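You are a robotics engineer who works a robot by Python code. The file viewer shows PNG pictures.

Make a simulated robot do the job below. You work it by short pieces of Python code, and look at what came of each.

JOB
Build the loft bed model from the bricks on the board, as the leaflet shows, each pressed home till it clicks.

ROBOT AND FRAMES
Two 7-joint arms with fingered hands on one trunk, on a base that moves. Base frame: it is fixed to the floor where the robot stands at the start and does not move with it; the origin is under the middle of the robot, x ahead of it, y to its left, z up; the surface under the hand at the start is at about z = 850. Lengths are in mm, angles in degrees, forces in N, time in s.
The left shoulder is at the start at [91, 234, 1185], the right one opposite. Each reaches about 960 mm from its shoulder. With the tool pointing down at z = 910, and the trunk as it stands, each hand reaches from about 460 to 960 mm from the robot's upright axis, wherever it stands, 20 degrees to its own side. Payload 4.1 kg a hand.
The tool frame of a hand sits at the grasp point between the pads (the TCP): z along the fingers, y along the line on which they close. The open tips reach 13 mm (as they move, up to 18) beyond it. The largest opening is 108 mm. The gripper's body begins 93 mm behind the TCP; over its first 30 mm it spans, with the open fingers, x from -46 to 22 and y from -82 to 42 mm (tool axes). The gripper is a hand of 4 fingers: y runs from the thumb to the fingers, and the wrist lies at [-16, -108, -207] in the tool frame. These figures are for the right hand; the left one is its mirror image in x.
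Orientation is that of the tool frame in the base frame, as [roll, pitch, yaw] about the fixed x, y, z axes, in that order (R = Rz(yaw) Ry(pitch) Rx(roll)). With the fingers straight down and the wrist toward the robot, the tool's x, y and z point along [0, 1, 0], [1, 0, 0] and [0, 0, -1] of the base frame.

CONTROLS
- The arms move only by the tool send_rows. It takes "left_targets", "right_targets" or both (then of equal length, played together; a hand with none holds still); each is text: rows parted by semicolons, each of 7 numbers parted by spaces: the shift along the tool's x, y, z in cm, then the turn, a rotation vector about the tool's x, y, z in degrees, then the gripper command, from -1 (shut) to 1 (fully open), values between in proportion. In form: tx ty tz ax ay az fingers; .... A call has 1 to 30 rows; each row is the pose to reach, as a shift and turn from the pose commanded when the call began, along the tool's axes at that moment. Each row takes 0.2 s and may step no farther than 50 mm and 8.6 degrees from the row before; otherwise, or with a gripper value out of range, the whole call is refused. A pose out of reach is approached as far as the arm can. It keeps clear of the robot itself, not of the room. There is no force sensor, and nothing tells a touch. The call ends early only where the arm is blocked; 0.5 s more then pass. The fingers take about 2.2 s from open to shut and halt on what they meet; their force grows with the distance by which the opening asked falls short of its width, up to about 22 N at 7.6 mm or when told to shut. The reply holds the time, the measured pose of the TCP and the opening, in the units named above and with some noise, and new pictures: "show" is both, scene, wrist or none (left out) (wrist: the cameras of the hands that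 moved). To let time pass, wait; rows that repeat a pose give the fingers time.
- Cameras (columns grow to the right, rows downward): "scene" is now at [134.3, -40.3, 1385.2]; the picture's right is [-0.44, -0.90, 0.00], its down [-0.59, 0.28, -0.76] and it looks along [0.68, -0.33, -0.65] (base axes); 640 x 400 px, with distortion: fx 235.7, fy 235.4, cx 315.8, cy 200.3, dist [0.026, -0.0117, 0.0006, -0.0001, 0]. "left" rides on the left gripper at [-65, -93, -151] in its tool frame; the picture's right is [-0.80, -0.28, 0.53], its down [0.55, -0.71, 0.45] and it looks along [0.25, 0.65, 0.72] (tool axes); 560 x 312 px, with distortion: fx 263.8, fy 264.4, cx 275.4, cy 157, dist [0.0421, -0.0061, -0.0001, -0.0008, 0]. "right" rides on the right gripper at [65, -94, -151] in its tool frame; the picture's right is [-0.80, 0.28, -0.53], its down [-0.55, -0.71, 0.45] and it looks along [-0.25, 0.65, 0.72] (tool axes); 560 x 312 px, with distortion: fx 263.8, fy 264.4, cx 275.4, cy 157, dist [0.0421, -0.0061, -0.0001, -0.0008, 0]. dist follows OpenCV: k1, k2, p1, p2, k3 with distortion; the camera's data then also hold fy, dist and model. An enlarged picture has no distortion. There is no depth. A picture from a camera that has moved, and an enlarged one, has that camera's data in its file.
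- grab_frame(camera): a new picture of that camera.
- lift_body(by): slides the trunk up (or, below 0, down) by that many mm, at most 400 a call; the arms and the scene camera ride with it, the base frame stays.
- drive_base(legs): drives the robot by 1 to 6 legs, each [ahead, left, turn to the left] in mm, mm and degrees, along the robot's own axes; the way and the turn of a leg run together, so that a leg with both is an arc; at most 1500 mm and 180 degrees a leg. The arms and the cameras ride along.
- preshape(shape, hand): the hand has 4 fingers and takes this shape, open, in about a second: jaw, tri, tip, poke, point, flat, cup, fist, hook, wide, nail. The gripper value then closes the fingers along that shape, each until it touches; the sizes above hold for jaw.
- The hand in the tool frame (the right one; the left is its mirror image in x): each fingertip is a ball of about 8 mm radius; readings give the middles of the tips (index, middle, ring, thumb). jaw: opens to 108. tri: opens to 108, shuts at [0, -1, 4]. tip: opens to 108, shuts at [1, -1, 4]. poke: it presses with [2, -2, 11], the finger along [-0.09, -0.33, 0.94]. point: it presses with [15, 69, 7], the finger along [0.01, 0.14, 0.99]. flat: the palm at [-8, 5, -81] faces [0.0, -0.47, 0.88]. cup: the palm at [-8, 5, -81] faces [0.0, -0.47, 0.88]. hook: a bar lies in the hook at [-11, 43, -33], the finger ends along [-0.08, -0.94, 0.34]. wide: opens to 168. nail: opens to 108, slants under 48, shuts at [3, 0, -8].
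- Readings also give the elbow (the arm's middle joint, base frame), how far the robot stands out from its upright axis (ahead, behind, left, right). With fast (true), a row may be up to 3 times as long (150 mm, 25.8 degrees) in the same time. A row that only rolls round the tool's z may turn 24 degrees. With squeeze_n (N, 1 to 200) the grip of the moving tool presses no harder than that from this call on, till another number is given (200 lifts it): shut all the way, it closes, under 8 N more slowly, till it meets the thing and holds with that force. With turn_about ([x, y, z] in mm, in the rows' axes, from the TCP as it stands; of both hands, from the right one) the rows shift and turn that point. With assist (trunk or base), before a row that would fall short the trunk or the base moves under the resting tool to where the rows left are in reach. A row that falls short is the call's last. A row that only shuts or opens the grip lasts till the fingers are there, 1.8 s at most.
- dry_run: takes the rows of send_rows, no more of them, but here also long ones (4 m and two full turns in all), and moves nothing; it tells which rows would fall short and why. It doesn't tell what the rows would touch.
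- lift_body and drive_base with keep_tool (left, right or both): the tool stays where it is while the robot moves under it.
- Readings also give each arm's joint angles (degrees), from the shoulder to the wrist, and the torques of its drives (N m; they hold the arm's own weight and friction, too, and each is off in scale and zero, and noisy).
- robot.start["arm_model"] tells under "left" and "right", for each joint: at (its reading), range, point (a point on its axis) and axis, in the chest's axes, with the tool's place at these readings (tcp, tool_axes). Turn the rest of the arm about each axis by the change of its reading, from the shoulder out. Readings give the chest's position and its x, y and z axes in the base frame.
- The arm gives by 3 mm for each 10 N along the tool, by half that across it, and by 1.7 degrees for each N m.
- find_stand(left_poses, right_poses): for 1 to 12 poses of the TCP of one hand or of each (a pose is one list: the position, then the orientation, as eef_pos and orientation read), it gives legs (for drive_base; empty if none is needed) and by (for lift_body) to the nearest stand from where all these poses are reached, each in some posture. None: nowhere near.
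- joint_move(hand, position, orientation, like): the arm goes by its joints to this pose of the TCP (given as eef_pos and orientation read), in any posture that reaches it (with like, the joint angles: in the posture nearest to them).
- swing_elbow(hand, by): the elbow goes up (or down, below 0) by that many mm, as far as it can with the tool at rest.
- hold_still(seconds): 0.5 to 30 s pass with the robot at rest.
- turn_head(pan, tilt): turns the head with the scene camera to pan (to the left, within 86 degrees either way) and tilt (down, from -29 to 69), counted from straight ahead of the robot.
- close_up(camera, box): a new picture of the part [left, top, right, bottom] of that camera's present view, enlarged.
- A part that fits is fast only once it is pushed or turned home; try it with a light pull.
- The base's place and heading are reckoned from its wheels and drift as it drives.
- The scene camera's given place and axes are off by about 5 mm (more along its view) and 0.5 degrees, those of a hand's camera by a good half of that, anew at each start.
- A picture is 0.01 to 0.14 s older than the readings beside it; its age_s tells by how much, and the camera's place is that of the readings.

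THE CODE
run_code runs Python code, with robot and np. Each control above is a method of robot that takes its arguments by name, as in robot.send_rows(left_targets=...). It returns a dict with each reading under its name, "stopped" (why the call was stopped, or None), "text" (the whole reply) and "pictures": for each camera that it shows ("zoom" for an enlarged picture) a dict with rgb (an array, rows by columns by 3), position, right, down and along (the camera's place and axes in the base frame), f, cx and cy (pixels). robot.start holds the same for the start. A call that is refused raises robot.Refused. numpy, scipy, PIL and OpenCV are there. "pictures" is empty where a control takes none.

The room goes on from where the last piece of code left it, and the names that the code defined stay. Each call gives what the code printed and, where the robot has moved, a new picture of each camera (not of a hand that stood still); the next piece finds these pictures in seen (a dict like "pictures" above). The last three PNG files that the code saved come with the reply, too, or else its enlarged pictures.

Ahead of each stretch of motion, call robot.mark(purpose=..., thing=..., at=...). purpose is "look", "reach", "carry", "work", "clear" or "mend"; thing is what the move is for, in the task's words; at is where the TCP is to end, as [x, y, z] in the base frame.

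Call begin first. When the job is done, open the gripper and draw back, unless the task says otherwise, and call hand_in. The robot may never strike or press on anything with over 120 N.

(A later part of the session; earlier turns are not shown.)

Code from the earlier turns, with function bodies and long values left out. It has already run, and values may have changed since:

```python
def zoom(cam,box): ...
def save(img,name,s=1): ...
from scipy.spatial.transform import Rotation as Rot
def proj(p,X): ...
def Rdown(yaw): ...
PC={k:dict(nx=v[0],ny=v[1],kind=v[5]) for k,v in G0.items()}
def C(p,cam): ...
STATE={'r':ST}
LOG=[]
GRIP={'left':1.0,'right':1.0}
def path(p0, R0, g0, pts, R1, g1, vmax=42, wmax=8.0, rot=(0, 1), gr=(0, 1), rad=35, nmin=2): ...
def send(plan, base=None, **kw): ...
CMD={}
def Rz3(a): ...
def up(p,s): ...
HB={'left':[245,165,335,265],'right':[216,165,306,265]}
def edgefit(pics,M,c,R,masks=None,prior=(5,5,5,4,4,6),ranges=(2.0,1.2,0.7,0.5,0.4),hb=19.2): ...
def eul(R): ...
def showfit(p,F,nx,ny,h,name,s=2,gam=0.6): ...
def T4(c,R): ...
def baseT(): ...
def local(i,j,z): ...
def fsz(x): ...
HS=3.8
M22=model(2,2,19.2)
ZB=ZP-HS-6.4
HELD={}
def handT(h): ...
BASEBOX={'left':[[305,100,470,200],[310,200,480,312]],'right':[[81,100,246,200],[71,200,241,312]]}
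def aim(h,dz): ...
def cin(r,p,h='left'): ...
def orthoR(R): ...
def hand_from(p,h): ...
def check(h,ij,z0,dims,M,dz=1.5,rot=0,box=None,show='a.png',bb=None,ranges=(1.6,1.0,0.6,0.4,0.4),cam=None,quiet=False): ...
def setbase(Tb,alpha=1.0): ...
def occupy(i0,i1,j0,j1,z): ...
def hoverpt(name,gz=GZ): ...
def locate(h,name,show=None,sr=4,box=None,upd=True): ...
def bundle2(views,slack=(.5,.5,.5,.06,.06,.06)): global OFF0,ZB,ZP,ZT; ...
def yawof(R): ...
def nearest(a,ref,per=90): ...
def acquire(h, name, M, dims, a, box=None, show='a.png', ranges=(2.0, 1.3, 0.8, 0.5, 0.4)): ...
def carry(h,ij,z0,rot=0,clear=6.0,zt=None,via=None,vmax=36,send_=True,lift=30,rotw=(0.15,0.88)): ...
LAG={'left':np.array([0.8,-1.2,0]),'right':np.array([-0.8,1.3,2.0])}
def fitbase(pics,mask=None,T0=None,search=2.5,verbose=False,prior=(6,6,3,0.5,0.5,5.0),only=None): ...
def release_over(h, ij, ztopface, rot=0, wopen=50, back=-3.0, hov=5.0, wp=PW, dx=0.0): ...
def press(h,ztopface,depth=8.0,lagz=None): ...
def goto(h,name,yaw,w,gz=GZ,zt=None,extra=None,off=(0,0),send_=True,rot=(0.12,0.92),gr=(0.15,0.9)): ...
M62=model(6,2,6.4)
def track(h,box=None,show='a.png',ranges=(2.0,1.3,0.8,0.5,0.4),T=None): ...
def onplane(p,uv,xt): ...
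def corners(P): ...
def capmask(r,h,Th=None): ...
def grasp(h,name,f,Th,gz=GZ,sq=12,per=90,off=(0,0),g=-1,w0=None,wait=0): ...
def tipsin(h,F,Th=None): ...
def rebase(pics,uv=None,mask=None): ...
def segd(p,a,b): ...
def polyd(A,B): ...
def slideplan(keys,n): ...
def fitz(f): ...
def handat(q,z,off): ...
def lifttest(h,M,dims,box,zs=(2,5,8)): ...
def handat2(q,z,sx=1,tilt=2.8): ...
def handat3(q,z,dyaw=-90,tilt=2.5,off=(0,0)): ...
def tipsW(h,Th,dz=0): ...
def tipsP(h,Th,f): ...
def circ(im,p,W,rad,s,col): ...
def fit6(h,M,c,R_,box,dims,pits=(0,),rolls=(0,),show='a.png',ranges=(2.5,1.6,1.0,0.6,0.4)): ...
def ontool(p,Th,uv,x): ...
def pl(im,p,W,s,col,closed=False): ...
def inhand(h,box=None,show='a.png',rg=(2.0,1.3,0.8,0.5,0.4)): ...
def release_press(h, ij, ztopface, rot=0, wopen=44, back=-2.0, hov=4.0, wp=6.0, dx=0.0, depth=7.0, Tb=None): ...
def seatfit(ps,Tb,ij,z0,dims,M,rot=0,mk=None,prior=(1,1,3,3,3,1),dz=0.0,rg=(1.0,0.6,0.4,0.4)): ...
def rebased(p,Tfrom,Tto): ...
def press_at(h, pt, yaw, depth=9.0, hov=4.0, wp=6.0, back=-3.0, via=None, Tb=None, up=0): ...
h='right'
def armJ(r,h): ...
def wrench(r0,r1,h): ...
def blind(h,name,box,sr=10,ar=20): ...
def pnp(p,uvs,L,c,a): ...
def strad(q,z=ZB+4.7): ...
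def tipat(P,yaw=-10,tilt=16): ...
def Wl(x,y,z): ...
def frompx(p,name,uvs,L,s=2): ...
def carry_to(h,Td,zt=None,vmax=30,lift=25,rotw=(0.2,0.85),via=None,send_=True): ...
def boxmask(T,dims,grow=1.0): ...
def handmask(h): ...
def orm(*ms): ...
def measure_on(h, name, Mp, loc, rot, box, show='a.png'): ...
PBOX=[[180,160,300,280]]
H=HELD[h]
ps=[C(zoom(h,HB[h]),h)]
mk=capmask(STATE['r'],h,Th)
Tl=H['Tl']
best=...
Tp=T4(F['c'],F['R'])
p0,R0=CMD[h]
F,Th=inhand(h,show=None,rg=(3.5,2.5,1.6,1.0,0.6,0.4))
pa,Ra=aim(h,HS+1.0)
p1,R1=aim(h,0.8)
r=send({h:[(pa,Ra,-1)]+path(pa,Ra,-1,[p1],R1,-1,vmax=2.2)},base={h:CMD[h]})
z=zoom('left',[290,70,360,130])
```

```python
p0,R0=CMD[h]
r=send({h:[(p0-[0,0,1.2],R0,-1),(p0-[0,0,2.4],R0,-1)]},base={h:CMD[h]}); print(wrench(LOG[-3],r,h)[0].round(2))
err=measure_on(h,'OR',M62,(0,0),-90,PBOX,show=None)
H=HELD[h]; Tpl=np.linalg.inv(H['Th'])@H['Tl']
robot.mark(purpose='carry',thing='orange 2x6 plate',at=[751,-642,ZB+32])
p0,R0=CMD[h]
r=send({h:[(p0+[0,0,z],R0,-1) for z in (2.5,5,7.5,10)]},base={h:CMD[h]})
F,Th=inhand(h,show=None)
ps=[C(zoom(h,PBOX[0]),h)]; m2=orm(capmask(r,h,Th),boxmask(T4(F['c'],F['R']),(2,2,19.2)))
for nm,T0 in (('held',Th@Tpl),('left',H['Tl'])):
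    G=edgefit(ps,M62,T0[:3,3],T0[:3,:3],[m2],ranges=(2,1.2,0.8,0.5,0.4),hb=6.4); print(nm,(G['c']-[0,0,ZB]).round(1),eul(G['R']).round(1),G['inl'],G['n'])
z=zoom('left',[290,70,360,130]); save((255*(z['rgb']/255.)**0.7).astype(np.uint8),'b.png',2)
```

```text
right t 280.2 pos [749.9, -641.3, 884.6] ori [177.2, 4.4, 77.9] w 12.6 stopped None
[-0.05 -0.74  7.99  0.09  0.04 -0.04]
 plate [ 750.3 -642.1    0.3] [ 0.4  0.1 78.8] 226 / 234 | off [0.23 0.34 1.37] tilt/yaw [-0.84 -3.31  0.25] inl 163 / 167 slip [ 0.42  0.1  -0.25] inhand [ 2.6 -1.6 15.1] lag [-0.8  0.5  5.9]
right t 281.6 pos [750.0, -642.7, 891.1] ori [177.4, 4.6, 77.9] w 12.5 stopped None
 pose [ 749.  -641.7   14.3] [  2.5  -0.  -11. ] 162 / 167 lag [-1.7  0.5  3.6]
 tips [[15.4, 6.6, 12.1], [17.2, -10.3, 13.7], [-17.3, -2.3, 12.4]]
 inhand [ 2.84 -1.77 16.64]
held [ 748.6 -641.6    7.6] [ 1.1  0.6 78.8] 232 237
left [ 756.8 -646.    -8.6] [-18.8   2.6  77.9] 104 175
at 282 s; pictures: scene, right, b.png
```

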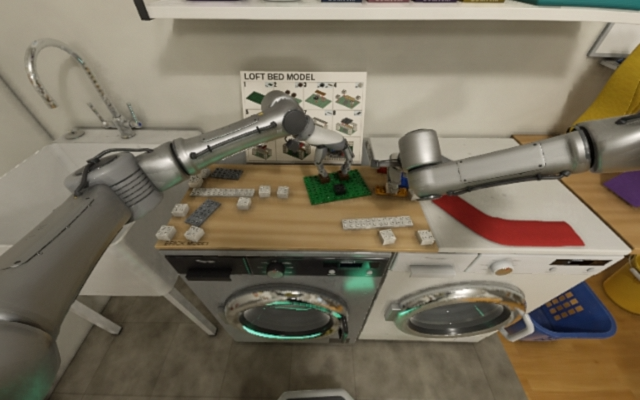

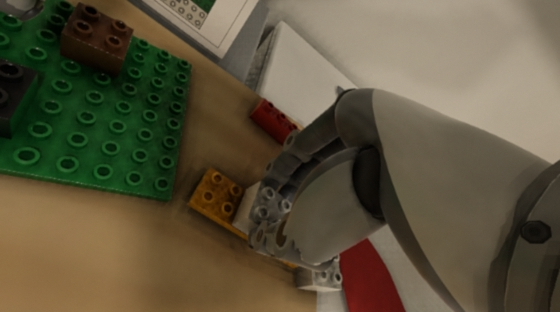

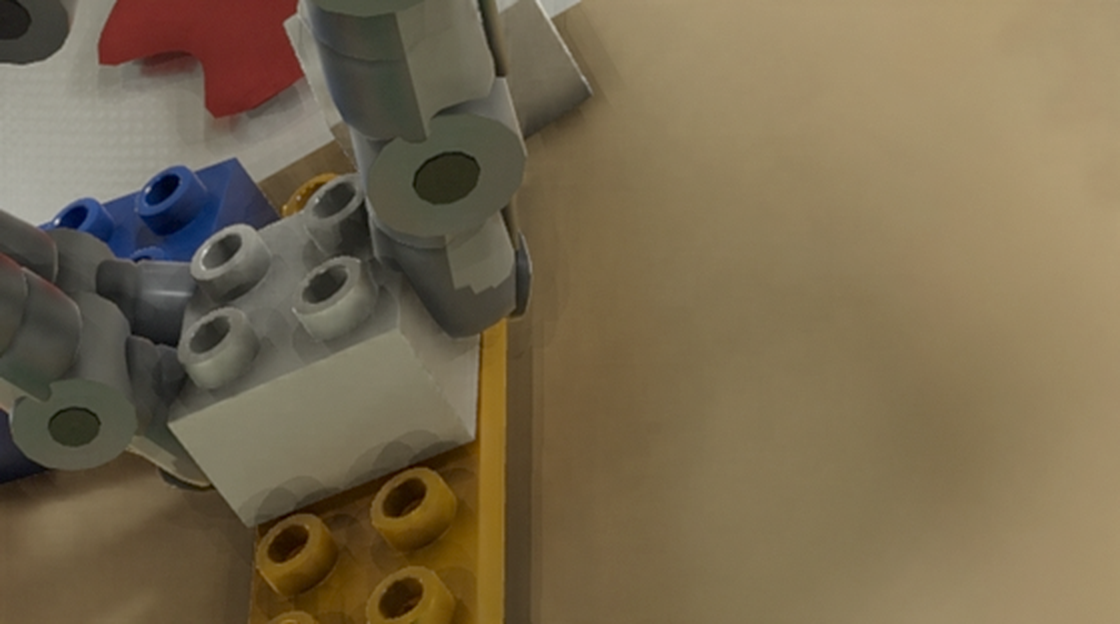

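```python
G=edgefit(ps,M62,(Th@Tpl)[:3,3],(Th@Tpl)[:3,:3],[m2],ranges=(2,1.2,0.8,0.5,0.4),hb=6.4)
HANDLE={'T':HELD[h]['T'].copy(),'M':M22,'dims':(2,2,19.2)}
print('handle on plate',(np.linalg.inv(T4(G['c'],G['R']))@T4(F['c'],F['R']))[:3,3].round(2))
Tin=np.linalg.inv(Th)@T4(G['c'],G['R']); HELD[h]=dict(T=Tin,M=M62,dims=(6,2,6.4),name='OR')
ij=(5.5,5.5); Td=baseT()@T4(local(*ij,19.2+HS+6),Rz3(90)); Td[0,3]+=1.5
robot.mark(purpose='carry',thing='orange 2x6 plate',at=list(Td[:3,3]+[0,0,24]))
rowsR=carry_to(h,Td,zt=ZB+75,send_=False,vmax=24,lift=20)
B=PC['BASE']; yl=B['a']-90
pL=(baseT()@np.r_[local(*ij,19.2+10.2+12+22)+[0,125,0],1])[:3]-LAG['left']; p0,R0=CMD['left']
rowsL=path(p0,R0,GRIP['left'],[p0+[10,50,10],pL],Rdown(yl),1.0,vmax=30,rad=30)
print(len(rowsR),len(rowsL))
def pad(a,n,front=False): return ([a[0]]*(n-len(a))+a) if front else (a+[a[-1]]*(n-len(a)))
n=max(len(rowsR),len(rowsL))
r=send({'left':pad(rowsL,n),'right':pad(rowsR,n)},base={k:CMD[k] for k in CMD})
def measure_h(h,ij,z0,rot,box,bb=None,show='a.png',search=2.5,ranges=(1.5,1.0,0.6,0.4,0.4)):
    # a plate that hangs on a handle brick, against the base
    H=HELD[h]; r=STATE['r']; p0_=C(zoom(h,HB[h]),h); Th=hand_from(p0_,h); mk=capmask(r,h,Th)
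    T0=Th@HANDLE['T']; Fh=edgefit([p0_],HANDLE['M'],T0[:3,3],T0[:3,:3],[mk],ranges=(2.5,1.6,1.0,0.6,0.4),hb=19.2); Thn=np.linalg.inv(Th)@T4(Fh['c'],Fh['R'])
    H['T']=Thn@np.linalg.inv(HANDLE['T'])@H['T']; slip=Thn[:3,3]-HANDLE['T'][:3,3]; HANDLE['T']=Thn
    m2=orm(mk,boxmask(Th@Thn,HANDLE['dims'])); ps=[C(zoom(h,b),h) for b in box]
    T0=Th@H['T']; F=edgefit(ps,H['M'],T0[:3,3],T0[:3,:3],[m2]*len(ps),ranges=ranges,hb=6.4); Tp=T4(F['c'],F['R']); H['T']=np.linalg.inv(Th)@Tp
    m3=orm(m2,boxmask(Tp,H['dims']))
    Tb=fitbase(ps+[C(zoom(h,b),h) for b in (bb or BASEBOX[h])],m3,verbose=True,search=search)
    Td=Tb@T4(local(*ij,z0),Rz3(rot)); E=np.linalg.inv(Tb@T4(local(*ij,z0),np.eye(3)))@Tp; err=np.r_[E[:3,3],eul(E[:3,:3]@Rz3(-rot))]
    print(' off',err[:3].round(2),'tilt/yaw',err[3:].round(2),'inl',F['inl'],'/',F['n'],'handle',Fh['inl'],'/',Fh['n'],'slip',slip.round(2),'inhand',Thn[:3,3].round(1),'on plate',(np.linalg.inv(Tp)@Th@Thn)[:3,3].round(1),'lag',(Th[:3,3]-CMD[h][0]).round(1))
    if show: showfit(ps[0],F,*H['dims'],show)
    H.update(Tp=Tp,Td=Td,err=err,Tb=Tb,F=F,ps=ps,Th=Th); return err
err=measure_h(h,ij,19.2,90,PBOX,search=4.5)
```

```text
handle on plate [-0.02 -0.28  6.68]
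15 6
left t 285.9 pos [794.9, -346.7, 930.9] ori [180.0, -0.1, 10.5] w 105.0 stopped None
right t 285.9 pos [821.1, -474.2, 918.9] ori [176.3, 4.1, 100.0] w 12.5 stopped None
 base n 27 med 0.023 shift [-0. -0.  0.  0.  0. -0.]
  base moved [1.3 2.5 0. ] [-0.    0.1  -0.04]
 off [-0.75 -2.06  9.93] tilt/yaw [-0.29  0.73  0.17] inl 225 / 235 handle 164 / 167 slip [ 0.01 -0.11 -0.2 ] inhand [ 2.9 -1.9 16.4] on plate [-0.1 -0.5  6.5] lag [-1.1  1.   2. ]
at 286 s; pictures: scene, right, left, a.png
```

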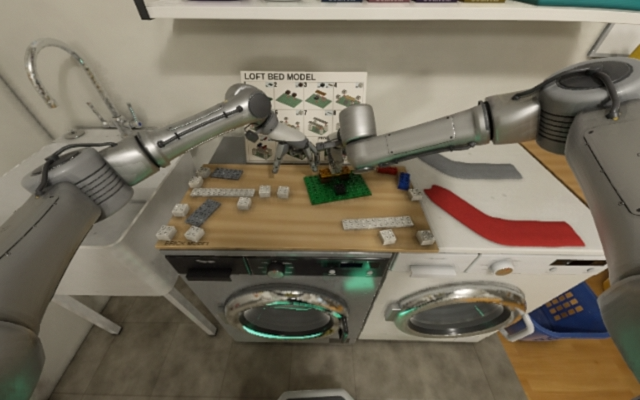

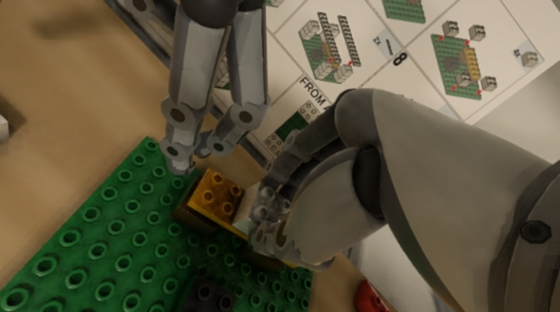

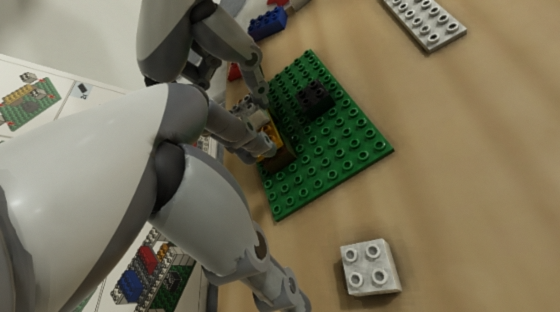

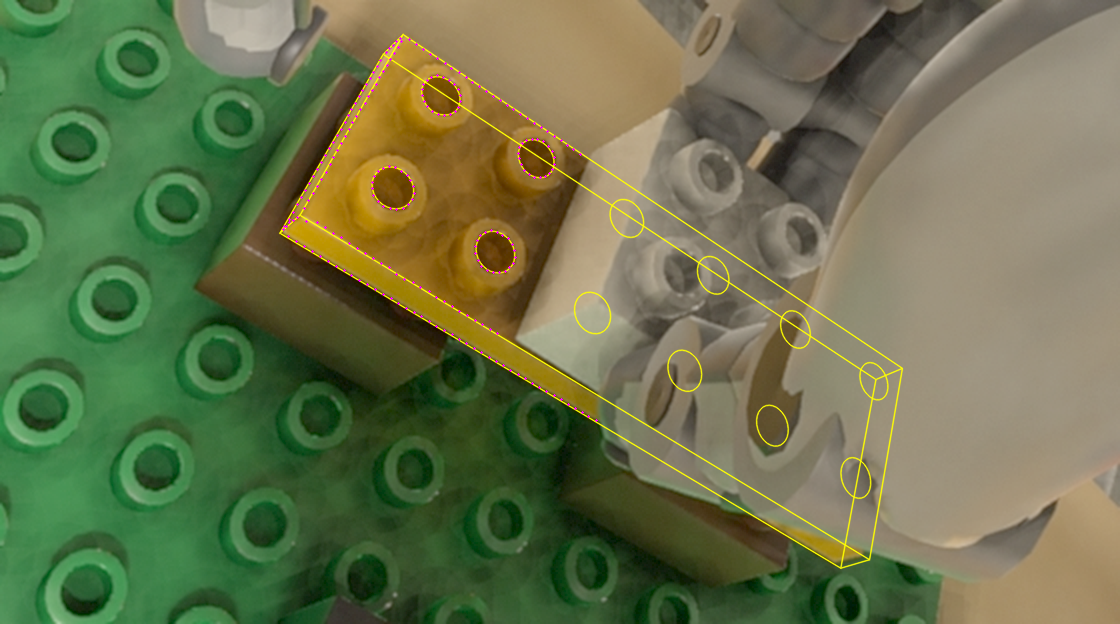

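```python
save(robot.grab_frame(camera='scene')['pictures']['scene']['rgb'],'s.png',2)
save(robot.grab_frame(camera='right')['pictures']['right']['rgb'],'r.png',2)
save(robot.grab_frame(camera='left')['pictures']['left']['rgb'],'l.png',2)
print(CMD,GRIP,STATE['r']['left_fingertips'],STATE['r']['right_fingertips'])
```

```text
{'left': (array([ 795.54, -346.81,  930.76]), array([[ 0.98,  0.19,  0.  ],
       [ 0.19, -0.98, -0.  ],
       [-0.  ,  0.  , -1.  ]])), 'right': (array([ 821.84, -472.4 ,  918.03]), array([[-0.17,  0.98,  0.08],
       [ 0.98,  0.17, -0.06],
       [-0.07,  0.07, -1.  ]]))} {'left': np.float64(1.0), 'right': np.float64(-1.0)} [[-9.6, 56.4, 5.5], [8.7, 61.1, 4.1], [27.0, -8.5, -59.9], [6.9, -60.7, 1.7]] [[8.1, 14.1, 4.5], [-8.8, 16.2, 5.2], [-27.2, -5.2, -71.0], [-1.3, -18.4, 3.9]]
at 286 s; pictures: s.png, r.png, l.png
```

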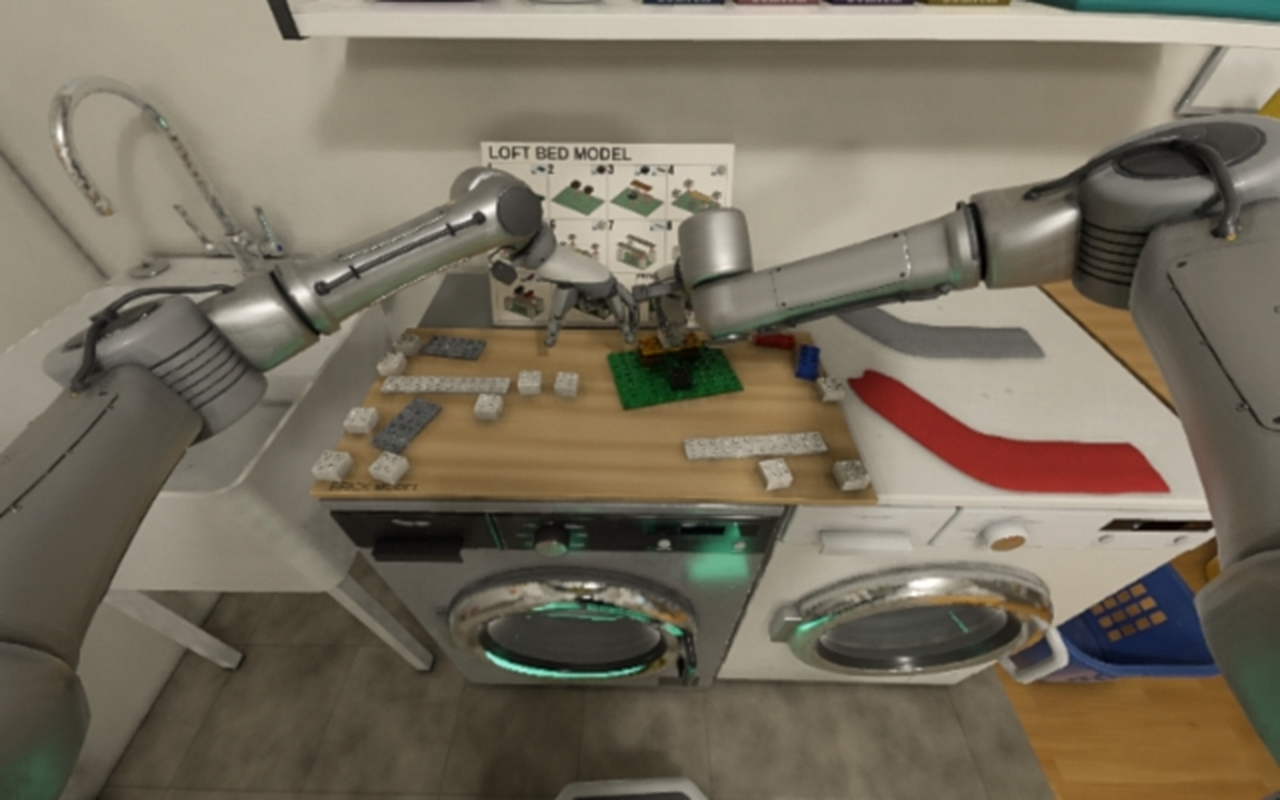

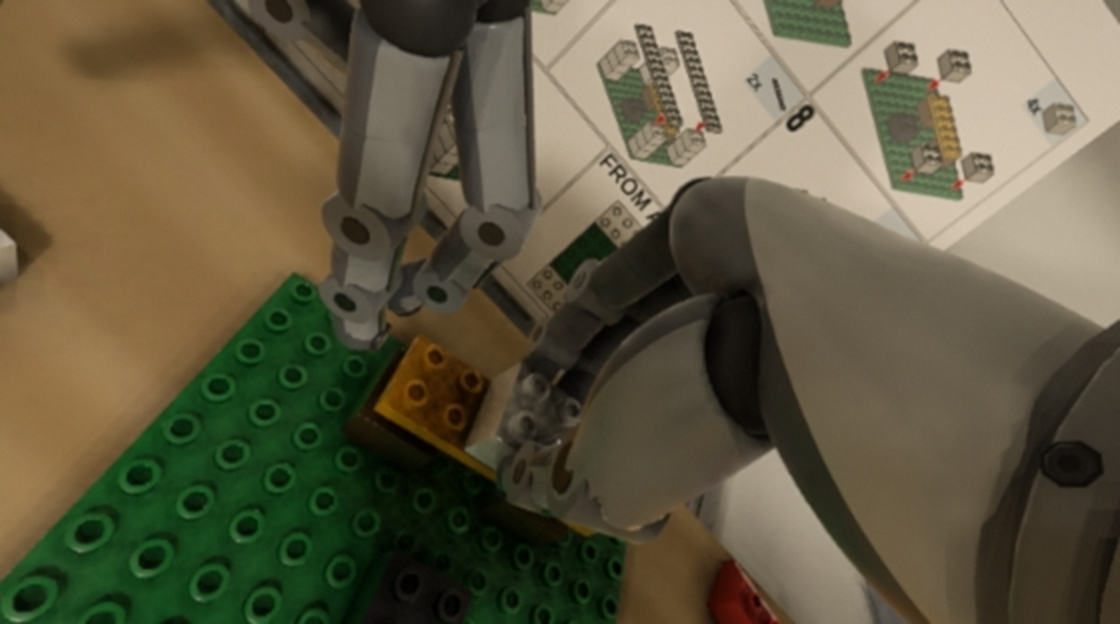

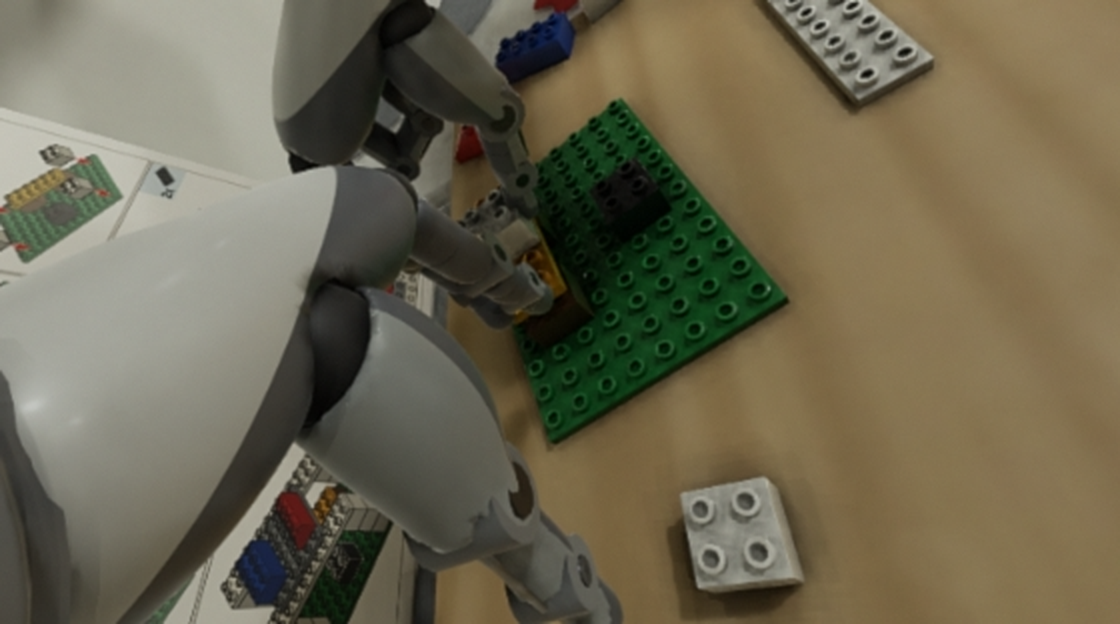

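```python
h='right'; ij=(5.5,5.5)
p1,R1=aim(h,HS+1.8)
robot.mark(purpose='carry',thing='orange plate',at=p1.tolist())
p0,R0=CMD[h]
r=send({h:path(p0,R0,GRIP[h],[p1],R1,GRIP[h],vmax=5)},base={h:CMD[h]})
err=measure_h(h,ij,19.2,90,PBOX)
```

```text
right t 287.5 pos [821.6, -469.2, 915.7] ori [175.7, 3.7, 99.4] w 12.5 stopped None
Traceback (most recent call last):
  File "code183", line 6, in <module>
    err=measure_h(h,ij,19.2,90,PBOX)
  File "code178", line 25, in measure_h
    Td=Tb@T4(local(*ij,z0),Rz3(rot)); E=np.linalg.inv(Tb@T4(local(*ij,z0),np.eye(3)))@Tp; err=np.r_[E[:3,3],eul(E[:3,:3]@Rz3(-rot))]
       ~~^~~~~~~~~~~~~~~~~~~~~~~~~~~
ValueError: matmul: Input operand 0 does not have enough dimensions (has 0, gufunc core with signature (n?,k),(k,m?)->(n?,m?) requires 1)
at 288 s; pictures: scene, right, 687_zoom.png, 688_zoom.png, 689_zoom.png
```

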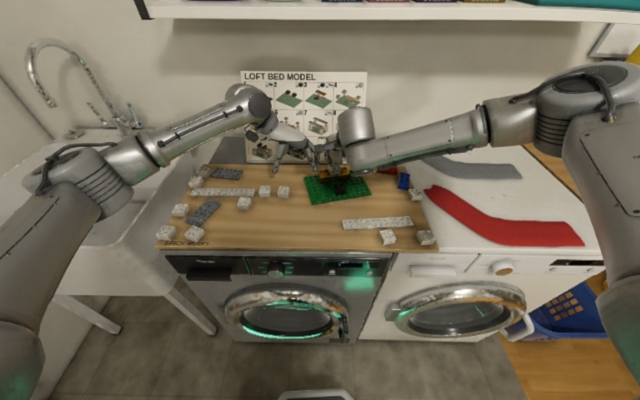

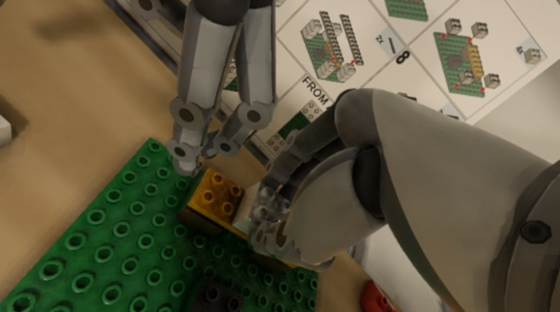

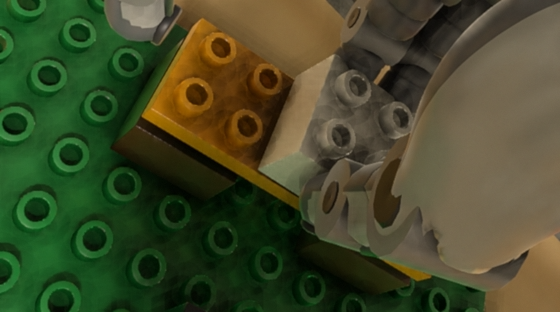

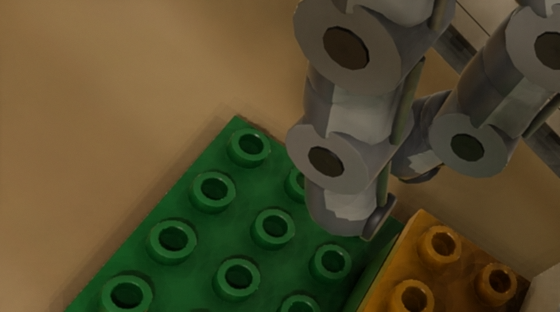

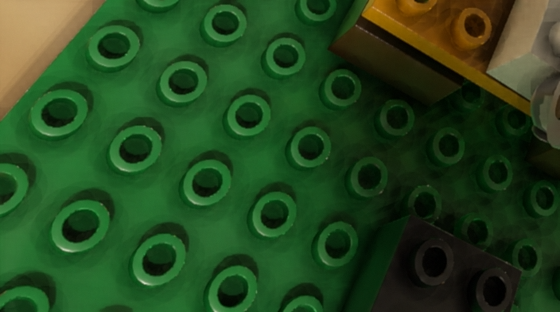

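```python
err=measure_h(h,ij,19.2,90,PBOX,search=4.5); print(PC['BASE'],HELD[h]['Tb'][:3,3])
```

```text
base n 27 med 0.019 shift [ 0.  0. -0.  0.  0.  0.]
  base moved [ 1.8  2.9 -0.5] [0.03 0.05 0.13]
 off [-0.58  0.68  5.74] tilt/yaw [-0.08  0.11 -0.54] inl 223 / 235 handle 162 / 167 slip [-0.01  0.01  0.02] inhand [ 2.8 -1.9 16.5] on plate [ 0.  -0.5  6.5] lag [-1.4  2.   1.7]
{'nx': 8, 'ny': 12, 'kind': 'p', 'x': np.float64(786.6643118055263), 'y': np.float64(-476.2735514756446), 'a': np.float64(10.680985086673813)} [ 788.45 -473.4   867.26]
at 288 s; pictures: a.png
```

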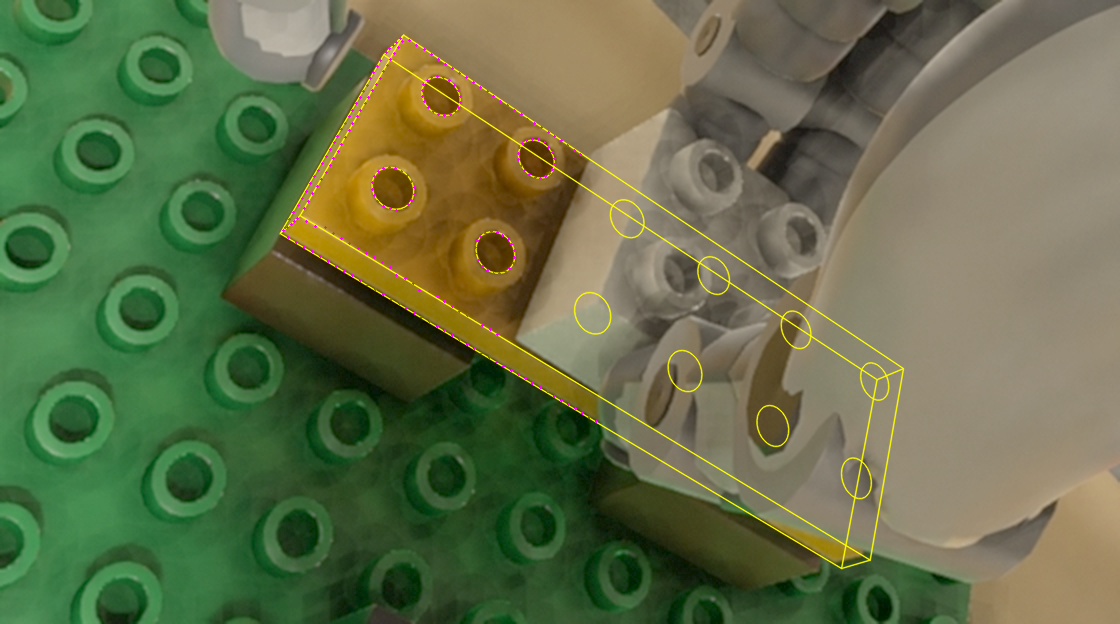

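```python
p1,R1=aim(h,HS+1.4); p2,R2=aim(h,0.6)
robot.mark(purpose='carry',thing='orange plate',at=p2.tolist())
rows=[(p1,R1,-1),(p1+(p2-p1)*0.2,R1,-1),(p1+(p2-p1)*0.6,R1,-1),(p2,R2,-1)]
r0=STATE['r']
r=send({h:rows},base={h:CMD[h]})
err=measure_h(h,ij,19.2,90,PBOX,search=4.5); print(wrench(r0,r,h))
```

```text
right t 288.8 pos [821.1, -471.2, 914.5] ori [175.8, 3.6, 100.0] w 12.6 stopped None
 base n 28 med 0.023 shift [ 0.    0.   -0.   -0.01 -0.    0.  ]
  base moved [2.2 1.3 0.9] [-0.15  0.03  0.1 ]
 off [ 0.1  -0.66  5.2 ] tilt/yaw [-0.09  1.5   0.1 ] inl 220 / 236 handle 154 / 167 slip [-0.14 -0.16 -0.42] inhand [ 2.7 -2.  16.1] on plate [-0.2 -0.7  6.3] lag [-0.2 -0.   7.1]
(array([-3.44, -1.8 ,  8.53,  0.03, -0.12, -0.05]), array([1.64, 1.16, 1.21, 0.24, 0.33, 0.14]))
at 289 s; pictures: scene, a.png
```

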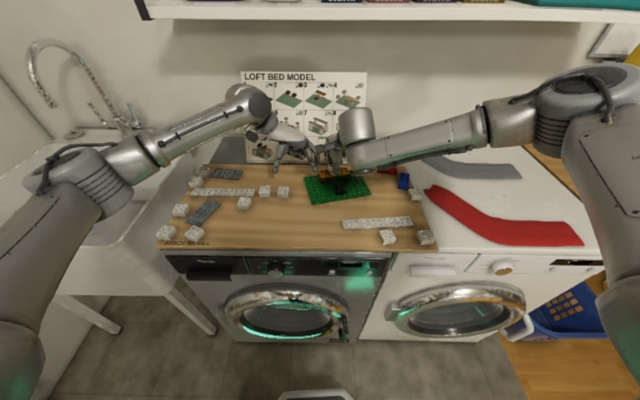

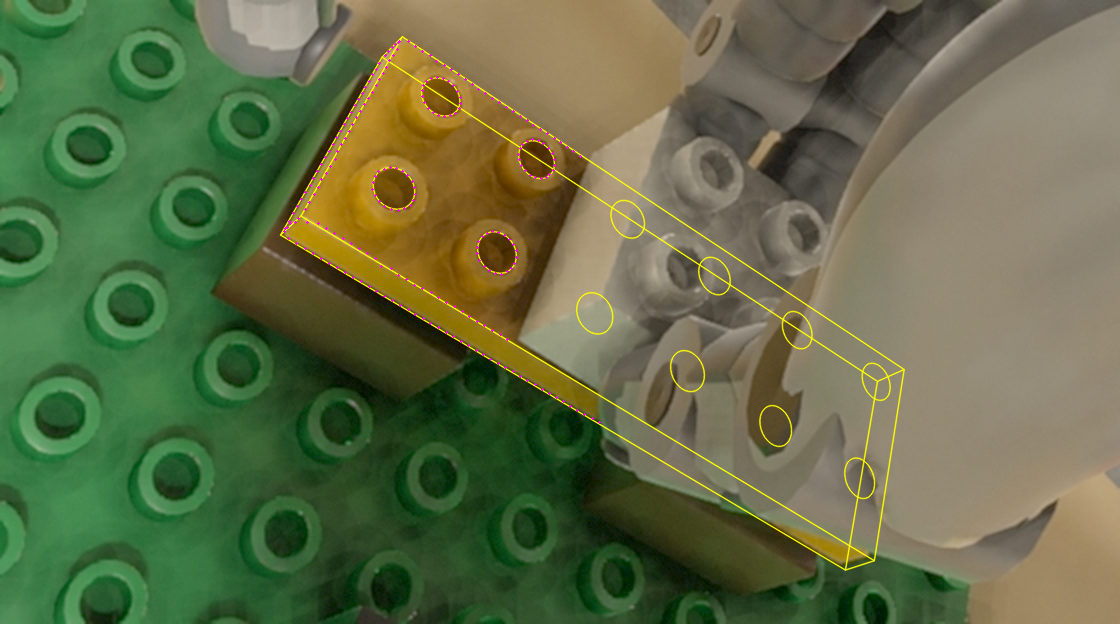

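```python
Tb=HELD[h]['Tb']; ps=HELD[h]['ps']
pr=C(zoom('right',[190,185,260,245]),'right'); save(up(pr,2),'a.png')
pl_=C(zoom('left',[225,85,315,180]),'left'); save((255*(up(pl_,2)/255.)**0.6).astype(np.uint8),'b.png')
sc=C(zoom('scene',[312,160,362,195]),'scene'); save((255*(up(sc,2)/255.)**0.6).astype(np.uint8),'c.png')
mk=capmask(STATE['r'],h,HELD[h]['Th']); m2=orm(mk,boxmask(HELD[h]['Tp'],HELD[h]['dims']))
for q in [(3.5,5.5),(7.5,5.5)]:
    seatfit(ps,Tb,q,0,(2,2,19.2),M22,0,m2,prior=(0.5,0.5,3,2,2,0.5))
```

```text
seat (3.5, 5.5) [0.07 0.02 0.09] tilt/yaw [ 0.33  0.37 -0.08] inl 139 / 147 sd [0.15 0.04 0.34 0.14 0.17 0.1 ]
 seat (7.5, 5.5) [ 0.11  0.05 -0.25] tilt/yaw [0.62 0.18 0.13] inl 43 / 45 sd [0.38 0.3  0.76 0.73 1.2  0.29]
at 289 s; pictures: a.png, b.png, c.png
```

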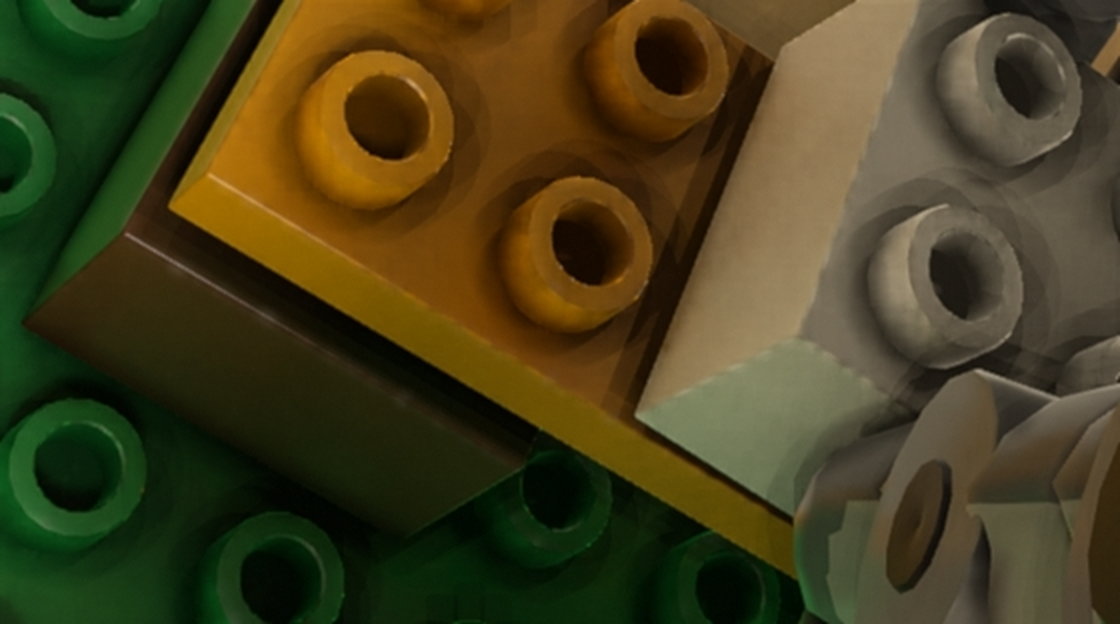

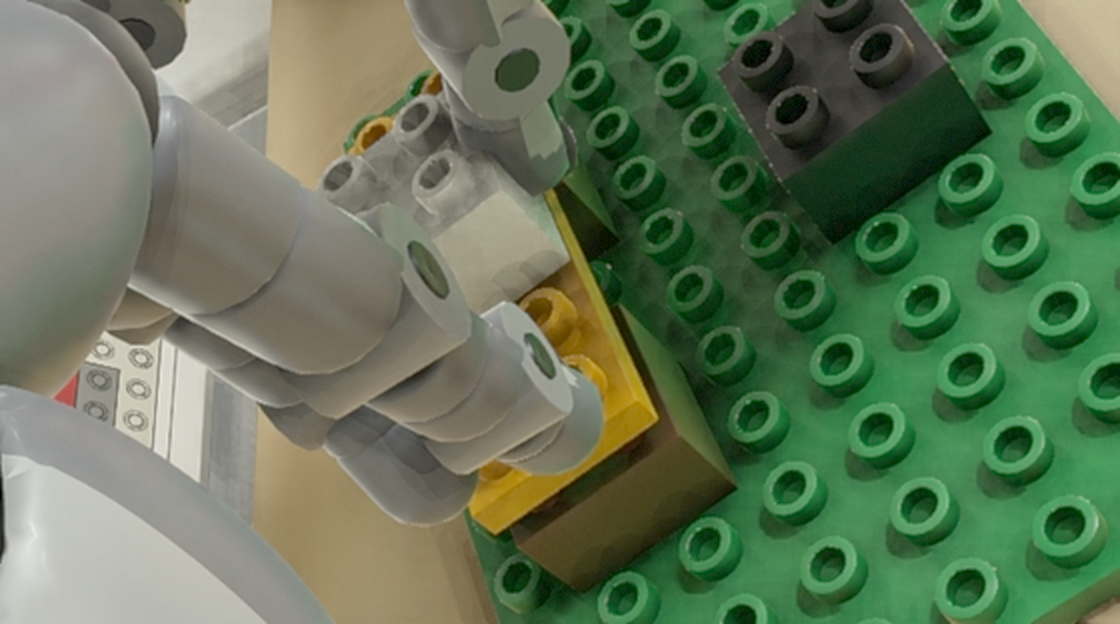

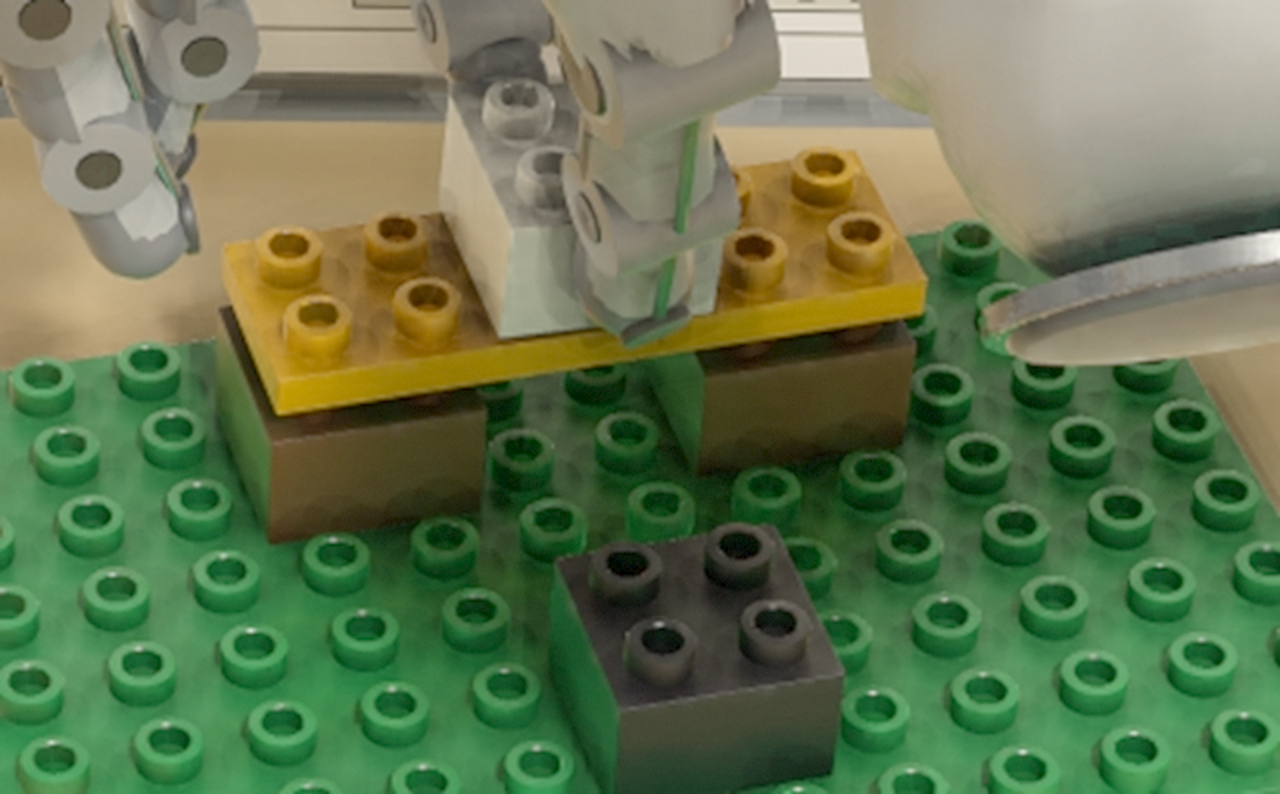

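```python
sc=C(zoom('scene',[316,166,356,196]),'scene')
Ts=fitbase([sc],m2,search=4.5,verbose=True)
for dz in (3.5,5.0):
    F=seatfit([sc],Ts,ij,19.2,(6,2,6.4),M62,90,orm(mk,boxmask(HELD[h]['Th']@HANDLE['T'],HANDLE['dims'])),prior=(1,1,3,3,3,1),dz=dz,rg=(1.5,1.0,0.6,0.4))
showfit(sc,F,6,2,6.4,'a.png')
for q in [(3.5,5.5),(7.5,5.5)]:
    seatfit([sc],Ts,q,0,(2,2,19.2),M22,0,m2,prior=(0.5,0.5,3,2,2,0.5))
pl2=[pl_,C(zoom('left',[280,90,390,220]),'left')]
Tl=fitbase(pl2,m2,search=4.5,verbose=True)
F=seatfit([pl_],Tl,ij,19.2,(6,2,6.4),M62,90,capmask(STATE['r'],'left'),prior=(1,1,3,3,3,1),dz=4.5,rg=(1.5,1.0,0.6,0.4))
showfit(pl_,F,6,2,6.4,'b.png')
```

```text
base n 41 med 0.03 shift [-0.  0.  0.  0. -0.  0.]
  base moved [1.4 1.4 0.8] [-0.04 -0.07  0.1 ]
 seat (5.5, 5.5) [ 0.29 -0.57  4.68] tilt/yaw [0.44 0.35 0.72] inl 353 / 403 sd [0.37 0.06 0.3  0.12 0.09 0.11]
 seat (5.5, 5.5) [ 0.26 -0.56  4.71] tilt/yaw [0.44 0.37 0.72] inl 355 / 403 sd [0.37 0.06 0.3  0.12 0.09 0.11]
 seat (3.5, 5.5) [-0.12  0.08  0.12] tilt/yaw [0.39 0.23 0.  ] inl 147 / 157 sd [0.44 0.05 0.41 0.13 0.22 0.1 ]
 seat (7.5, 5.5) [-0.02  0.   -0.07] tilt/yaw [-0.19  0.2  -0.22] inl 113 / 118 sd [0.44 0.11 0.41 0.17 0.24 0.15]
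 base n 47 med 0.027 shift [-0.  0.  0.  0. -0.  0.]
  base moved [1.  1.8 0.7] [ 0.13 -0.06  0.21]
 seat (5.5, 5.5) [ 0.83 -0.15  4.68] tilt/yaw [0.11 0.75 0.34] inl 173 / 227 sd [0.17 0.37 0.35 0.23 0.12 0.07]
at 289 s; pictures: a.png, b.png
```

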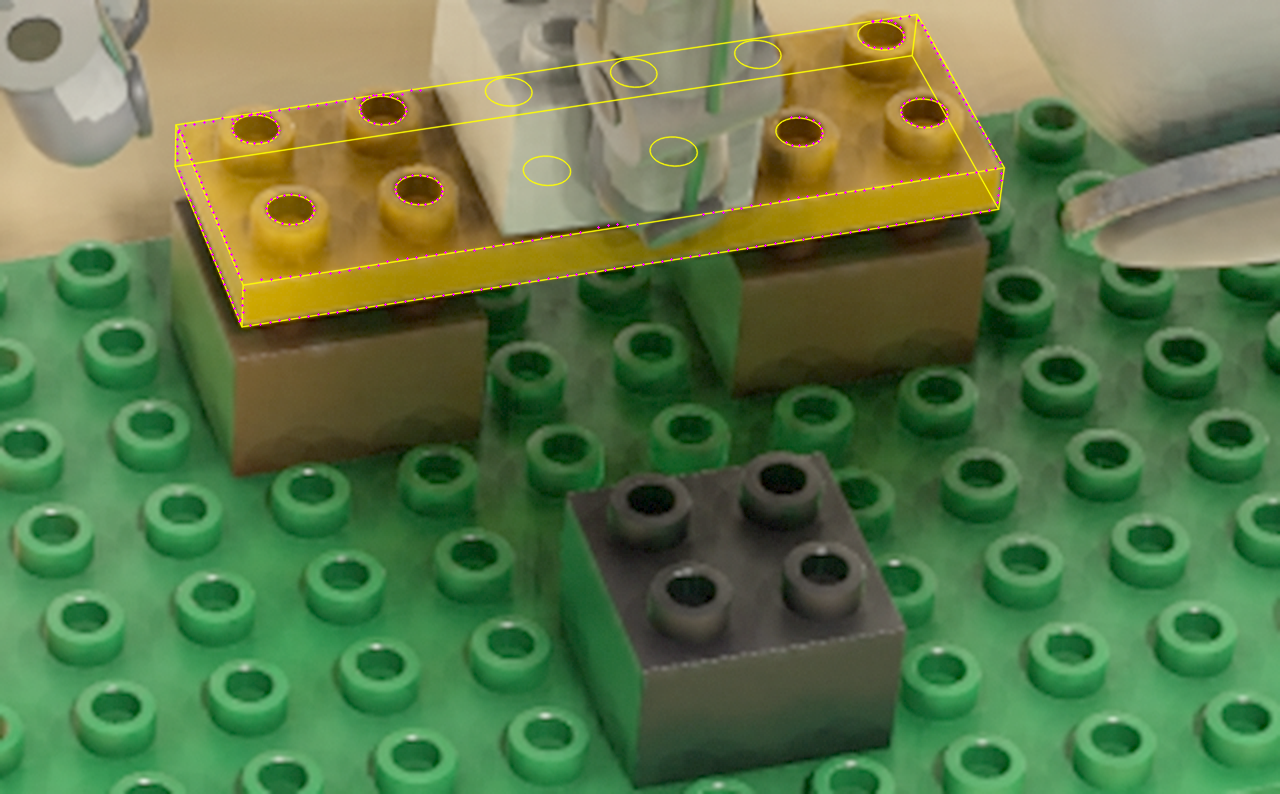

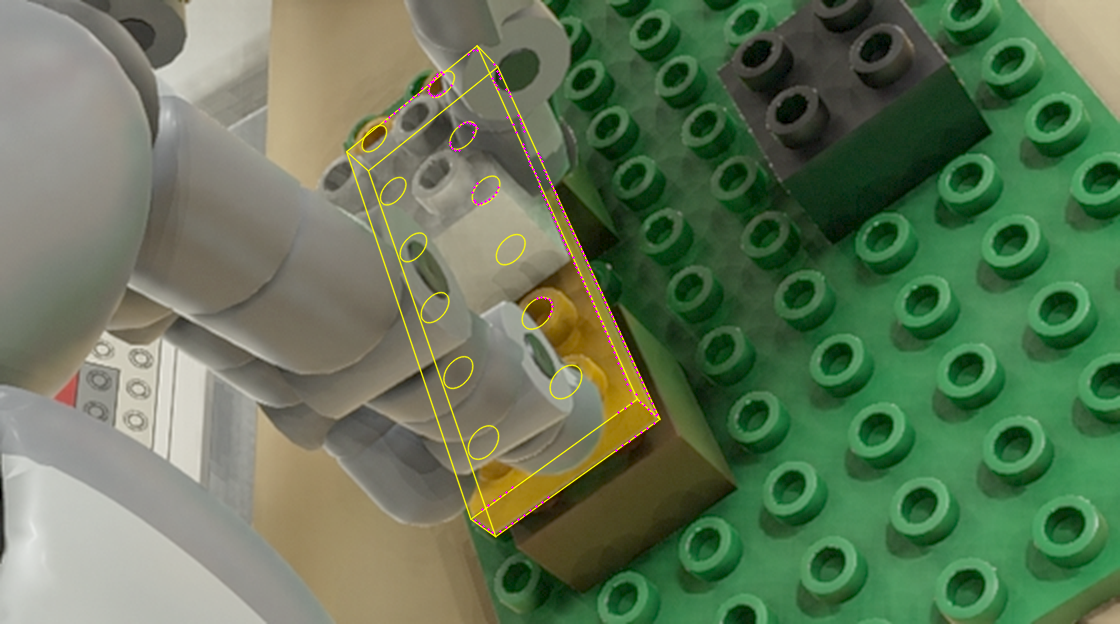

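```python
def rebase(p,Tcam,Tref):
    D=Tref@np.linalg.inv(Tcam); q={k:v for k,v in p.items()}
    q['position']=D[:3,:3]@np.array(p['position'])+D[:3,3]
    for k in('right','down','along'): q[k]=D[:3,:3]@np.array(p[k])
    return q
def autobox(cam,pts,marg=4,ref=None):
    ref=ref or C(robot.grab_frame(camera=cam)['pictures'][cam],cam); uv=proj(ref,np.array(pts)); H_,W_=ref['rgb'].shape[:2]
    lo=uv.min(0)-marg; hi=uv.max(0)+marg
    return [int(max(0,lo[0])),int(max(0,lo[1])),int(min(W_,hi[0]+1)),int(min(H_,hi[1]+1))]
def corners(T,dims,z0=0):
    return np.array([(T@[sx*dims[0]*8,sy*dims[1]*8,z,1])[:3] for sx in(-1,1) for sy in(-1,1) for z in(z0,dims[2]+HS)])
def refine(h,ij,z0,rot,extra_mask=None,show='b.png',other=None,rg=(1.0,0.6,0.4,0.4)):
    # joint fit of the held piece: the hand's own pictures plus the scene camera, each tied to the base plate
    H=HELD[h]; Tb=H['Tb']; r=STATE['r']; mk=capmask(r,h,H['Th']); 
    if extra_mask: mk=orm(mk,extra_mask)
    m3=orm(mk,boxmask(H['Tp'],H['dims']))
    ref=C(robot.grab_frame(camera='scene')['pictures']['scene'],'scene')
    s1=C(zoom('scene',autobox('scene',corners(H['Tp'],H['dims']),6,ref)),'scene'); s2=C(zoom('scene',autobox('scene',corners(Tb,(8,12,0)),1,ref)),'scene')
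    Ts=fitbase([s1,s2],m3,search=4.5); pics=list(H['ps'])
    if Ts is not None: pics.append(rebase(s1,Ts,Tb))
    F=edgefit(pics,H['M'],H['Tp'][:3,3],H['Tp'][:3,:3],[mk]*len(pics),ranges=rg,hb=H['dims'][2]); Tp=T4(F['c'],F['R'])
    E=np.linalg.inv(Tb@T4(local(*ij,z0),np.eye(3)))@Tp; err=np.r_[E[:3,3],eul(E[:3,:3]@Rz3(-rot))]
    print(' joint',err[:3].round(2),'tilt/yaw',err[3:].round(2),'inl',F['inl'],'/',F['n'],'sd',F['sd'].round(2))
    if show: showfit(pics[-1],F,*H['dims'],show)
    H.update(Tp=Tp,err=err); return err
hm=lambda: boxmask(HELD[h]['Th']@HANDLE['T'],HANDLE['dims'])
err=refine(h,ij,19.2,90,hm())
```

```text
joint [ 0.96 -0.87  3.95] tilt/yaw [0.26 0.64 0.4 ] inl 543 / 618 sd [0.06 0.02 0.06 0.1  0.06 0.06]
at 289 s; pictures: b.png
```

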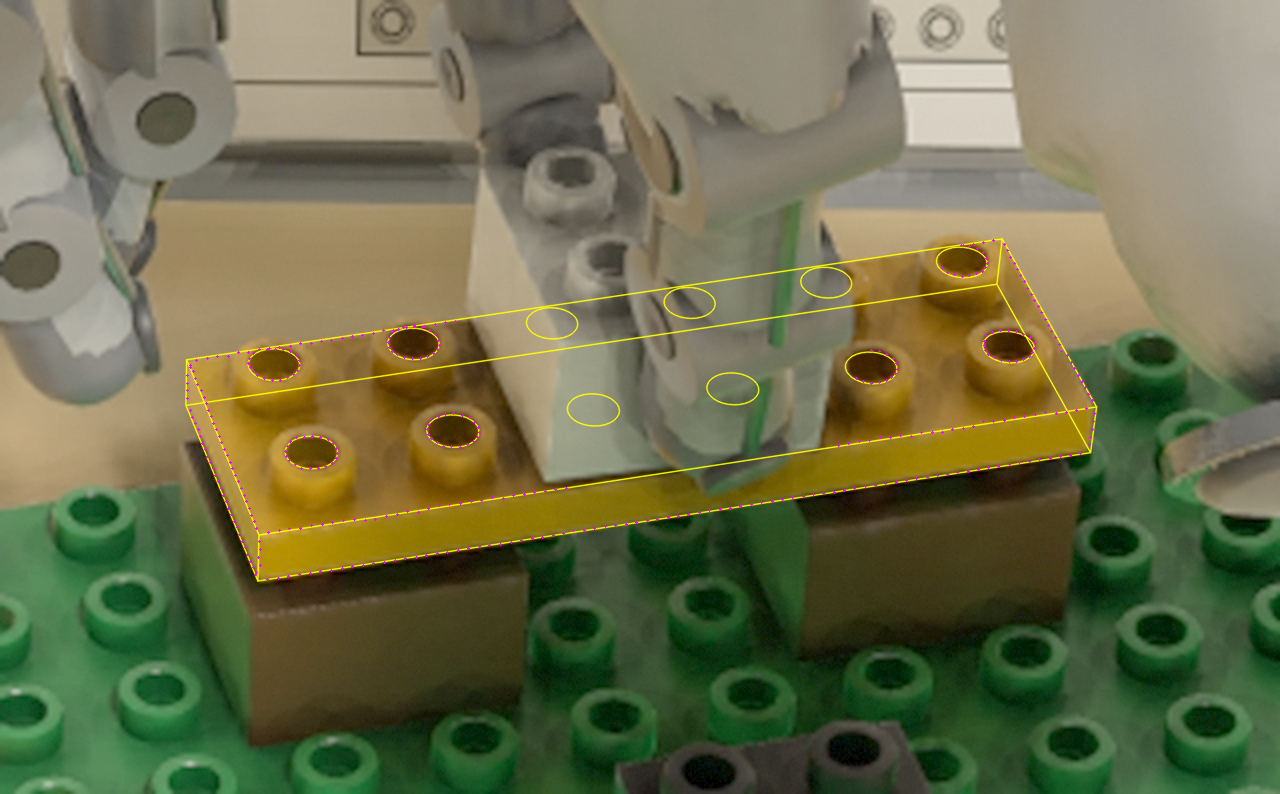

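```python
def nudge(h,d,dyaw=0,tilt=(0,0)):
    # shift (base plate axes) and turn of the held piece about its own middle
    H=HELD[h]; Rb=H['Tb'][:3,:3]; c=H['Tp'][:3,3]-(H['Th'][:3,3]-CMD[h][0]); dR=Rb@Rot.from_euler('xyz',[tilt[0],tilt[1],dyaw],degrees=True).as_matrix()@Rb.T
    p0,R0=CMD[h]; return c+dR@(p0-c)+Rb@np.array(d,float),dR@R0
p1,R1=nudge(h,[-0.93,0.55,5.0],-0.35); p0,R0=CMD[h]
robot.mark(purpose='mend',thing='orange plate',at=p1.tolist())
r=send({h:[(p0+[0,0,4.5],R0,-1),(p1,R1,-1)]},base={h:CMD[h]})
err=measure_h(h,ij,19.2,90,PBOX,search=4.5,show=None); err=refine(h,ij,19.2,90,hm())
```

```text
right t 289.7 pos [821.3, -470.7, 916.3] ori [175.8, 3.6, 100.0] w 12.5 stopped None
 base n 29 med 0.029 shift [ 0.  0. -0. -0. -0. -0.]
  base moved [2.6 2.2 0.7] [-0.06 -0.    0.06]
 off [-0.84 -0.22  6.26] tilt/yaw [ 0.17  0.73 -0.01] inl 223 / 235 handle 157 / 167 slip [0.12 0.18 0.3 ] inhand [ 2.8 -1.8 16.4] on plate [-0.1 -0.6  6.4] lag [-0.1  0.5  3.4]
 joint [ 0.11 -0.48  4.84] tilt/yaw [ 0.46 -0.34  0.21] inl 540 / 623 sd [0.06 0.02 0.06 0.1  0.06 0.06]
at 290 s; pictures: scene, b.png
```

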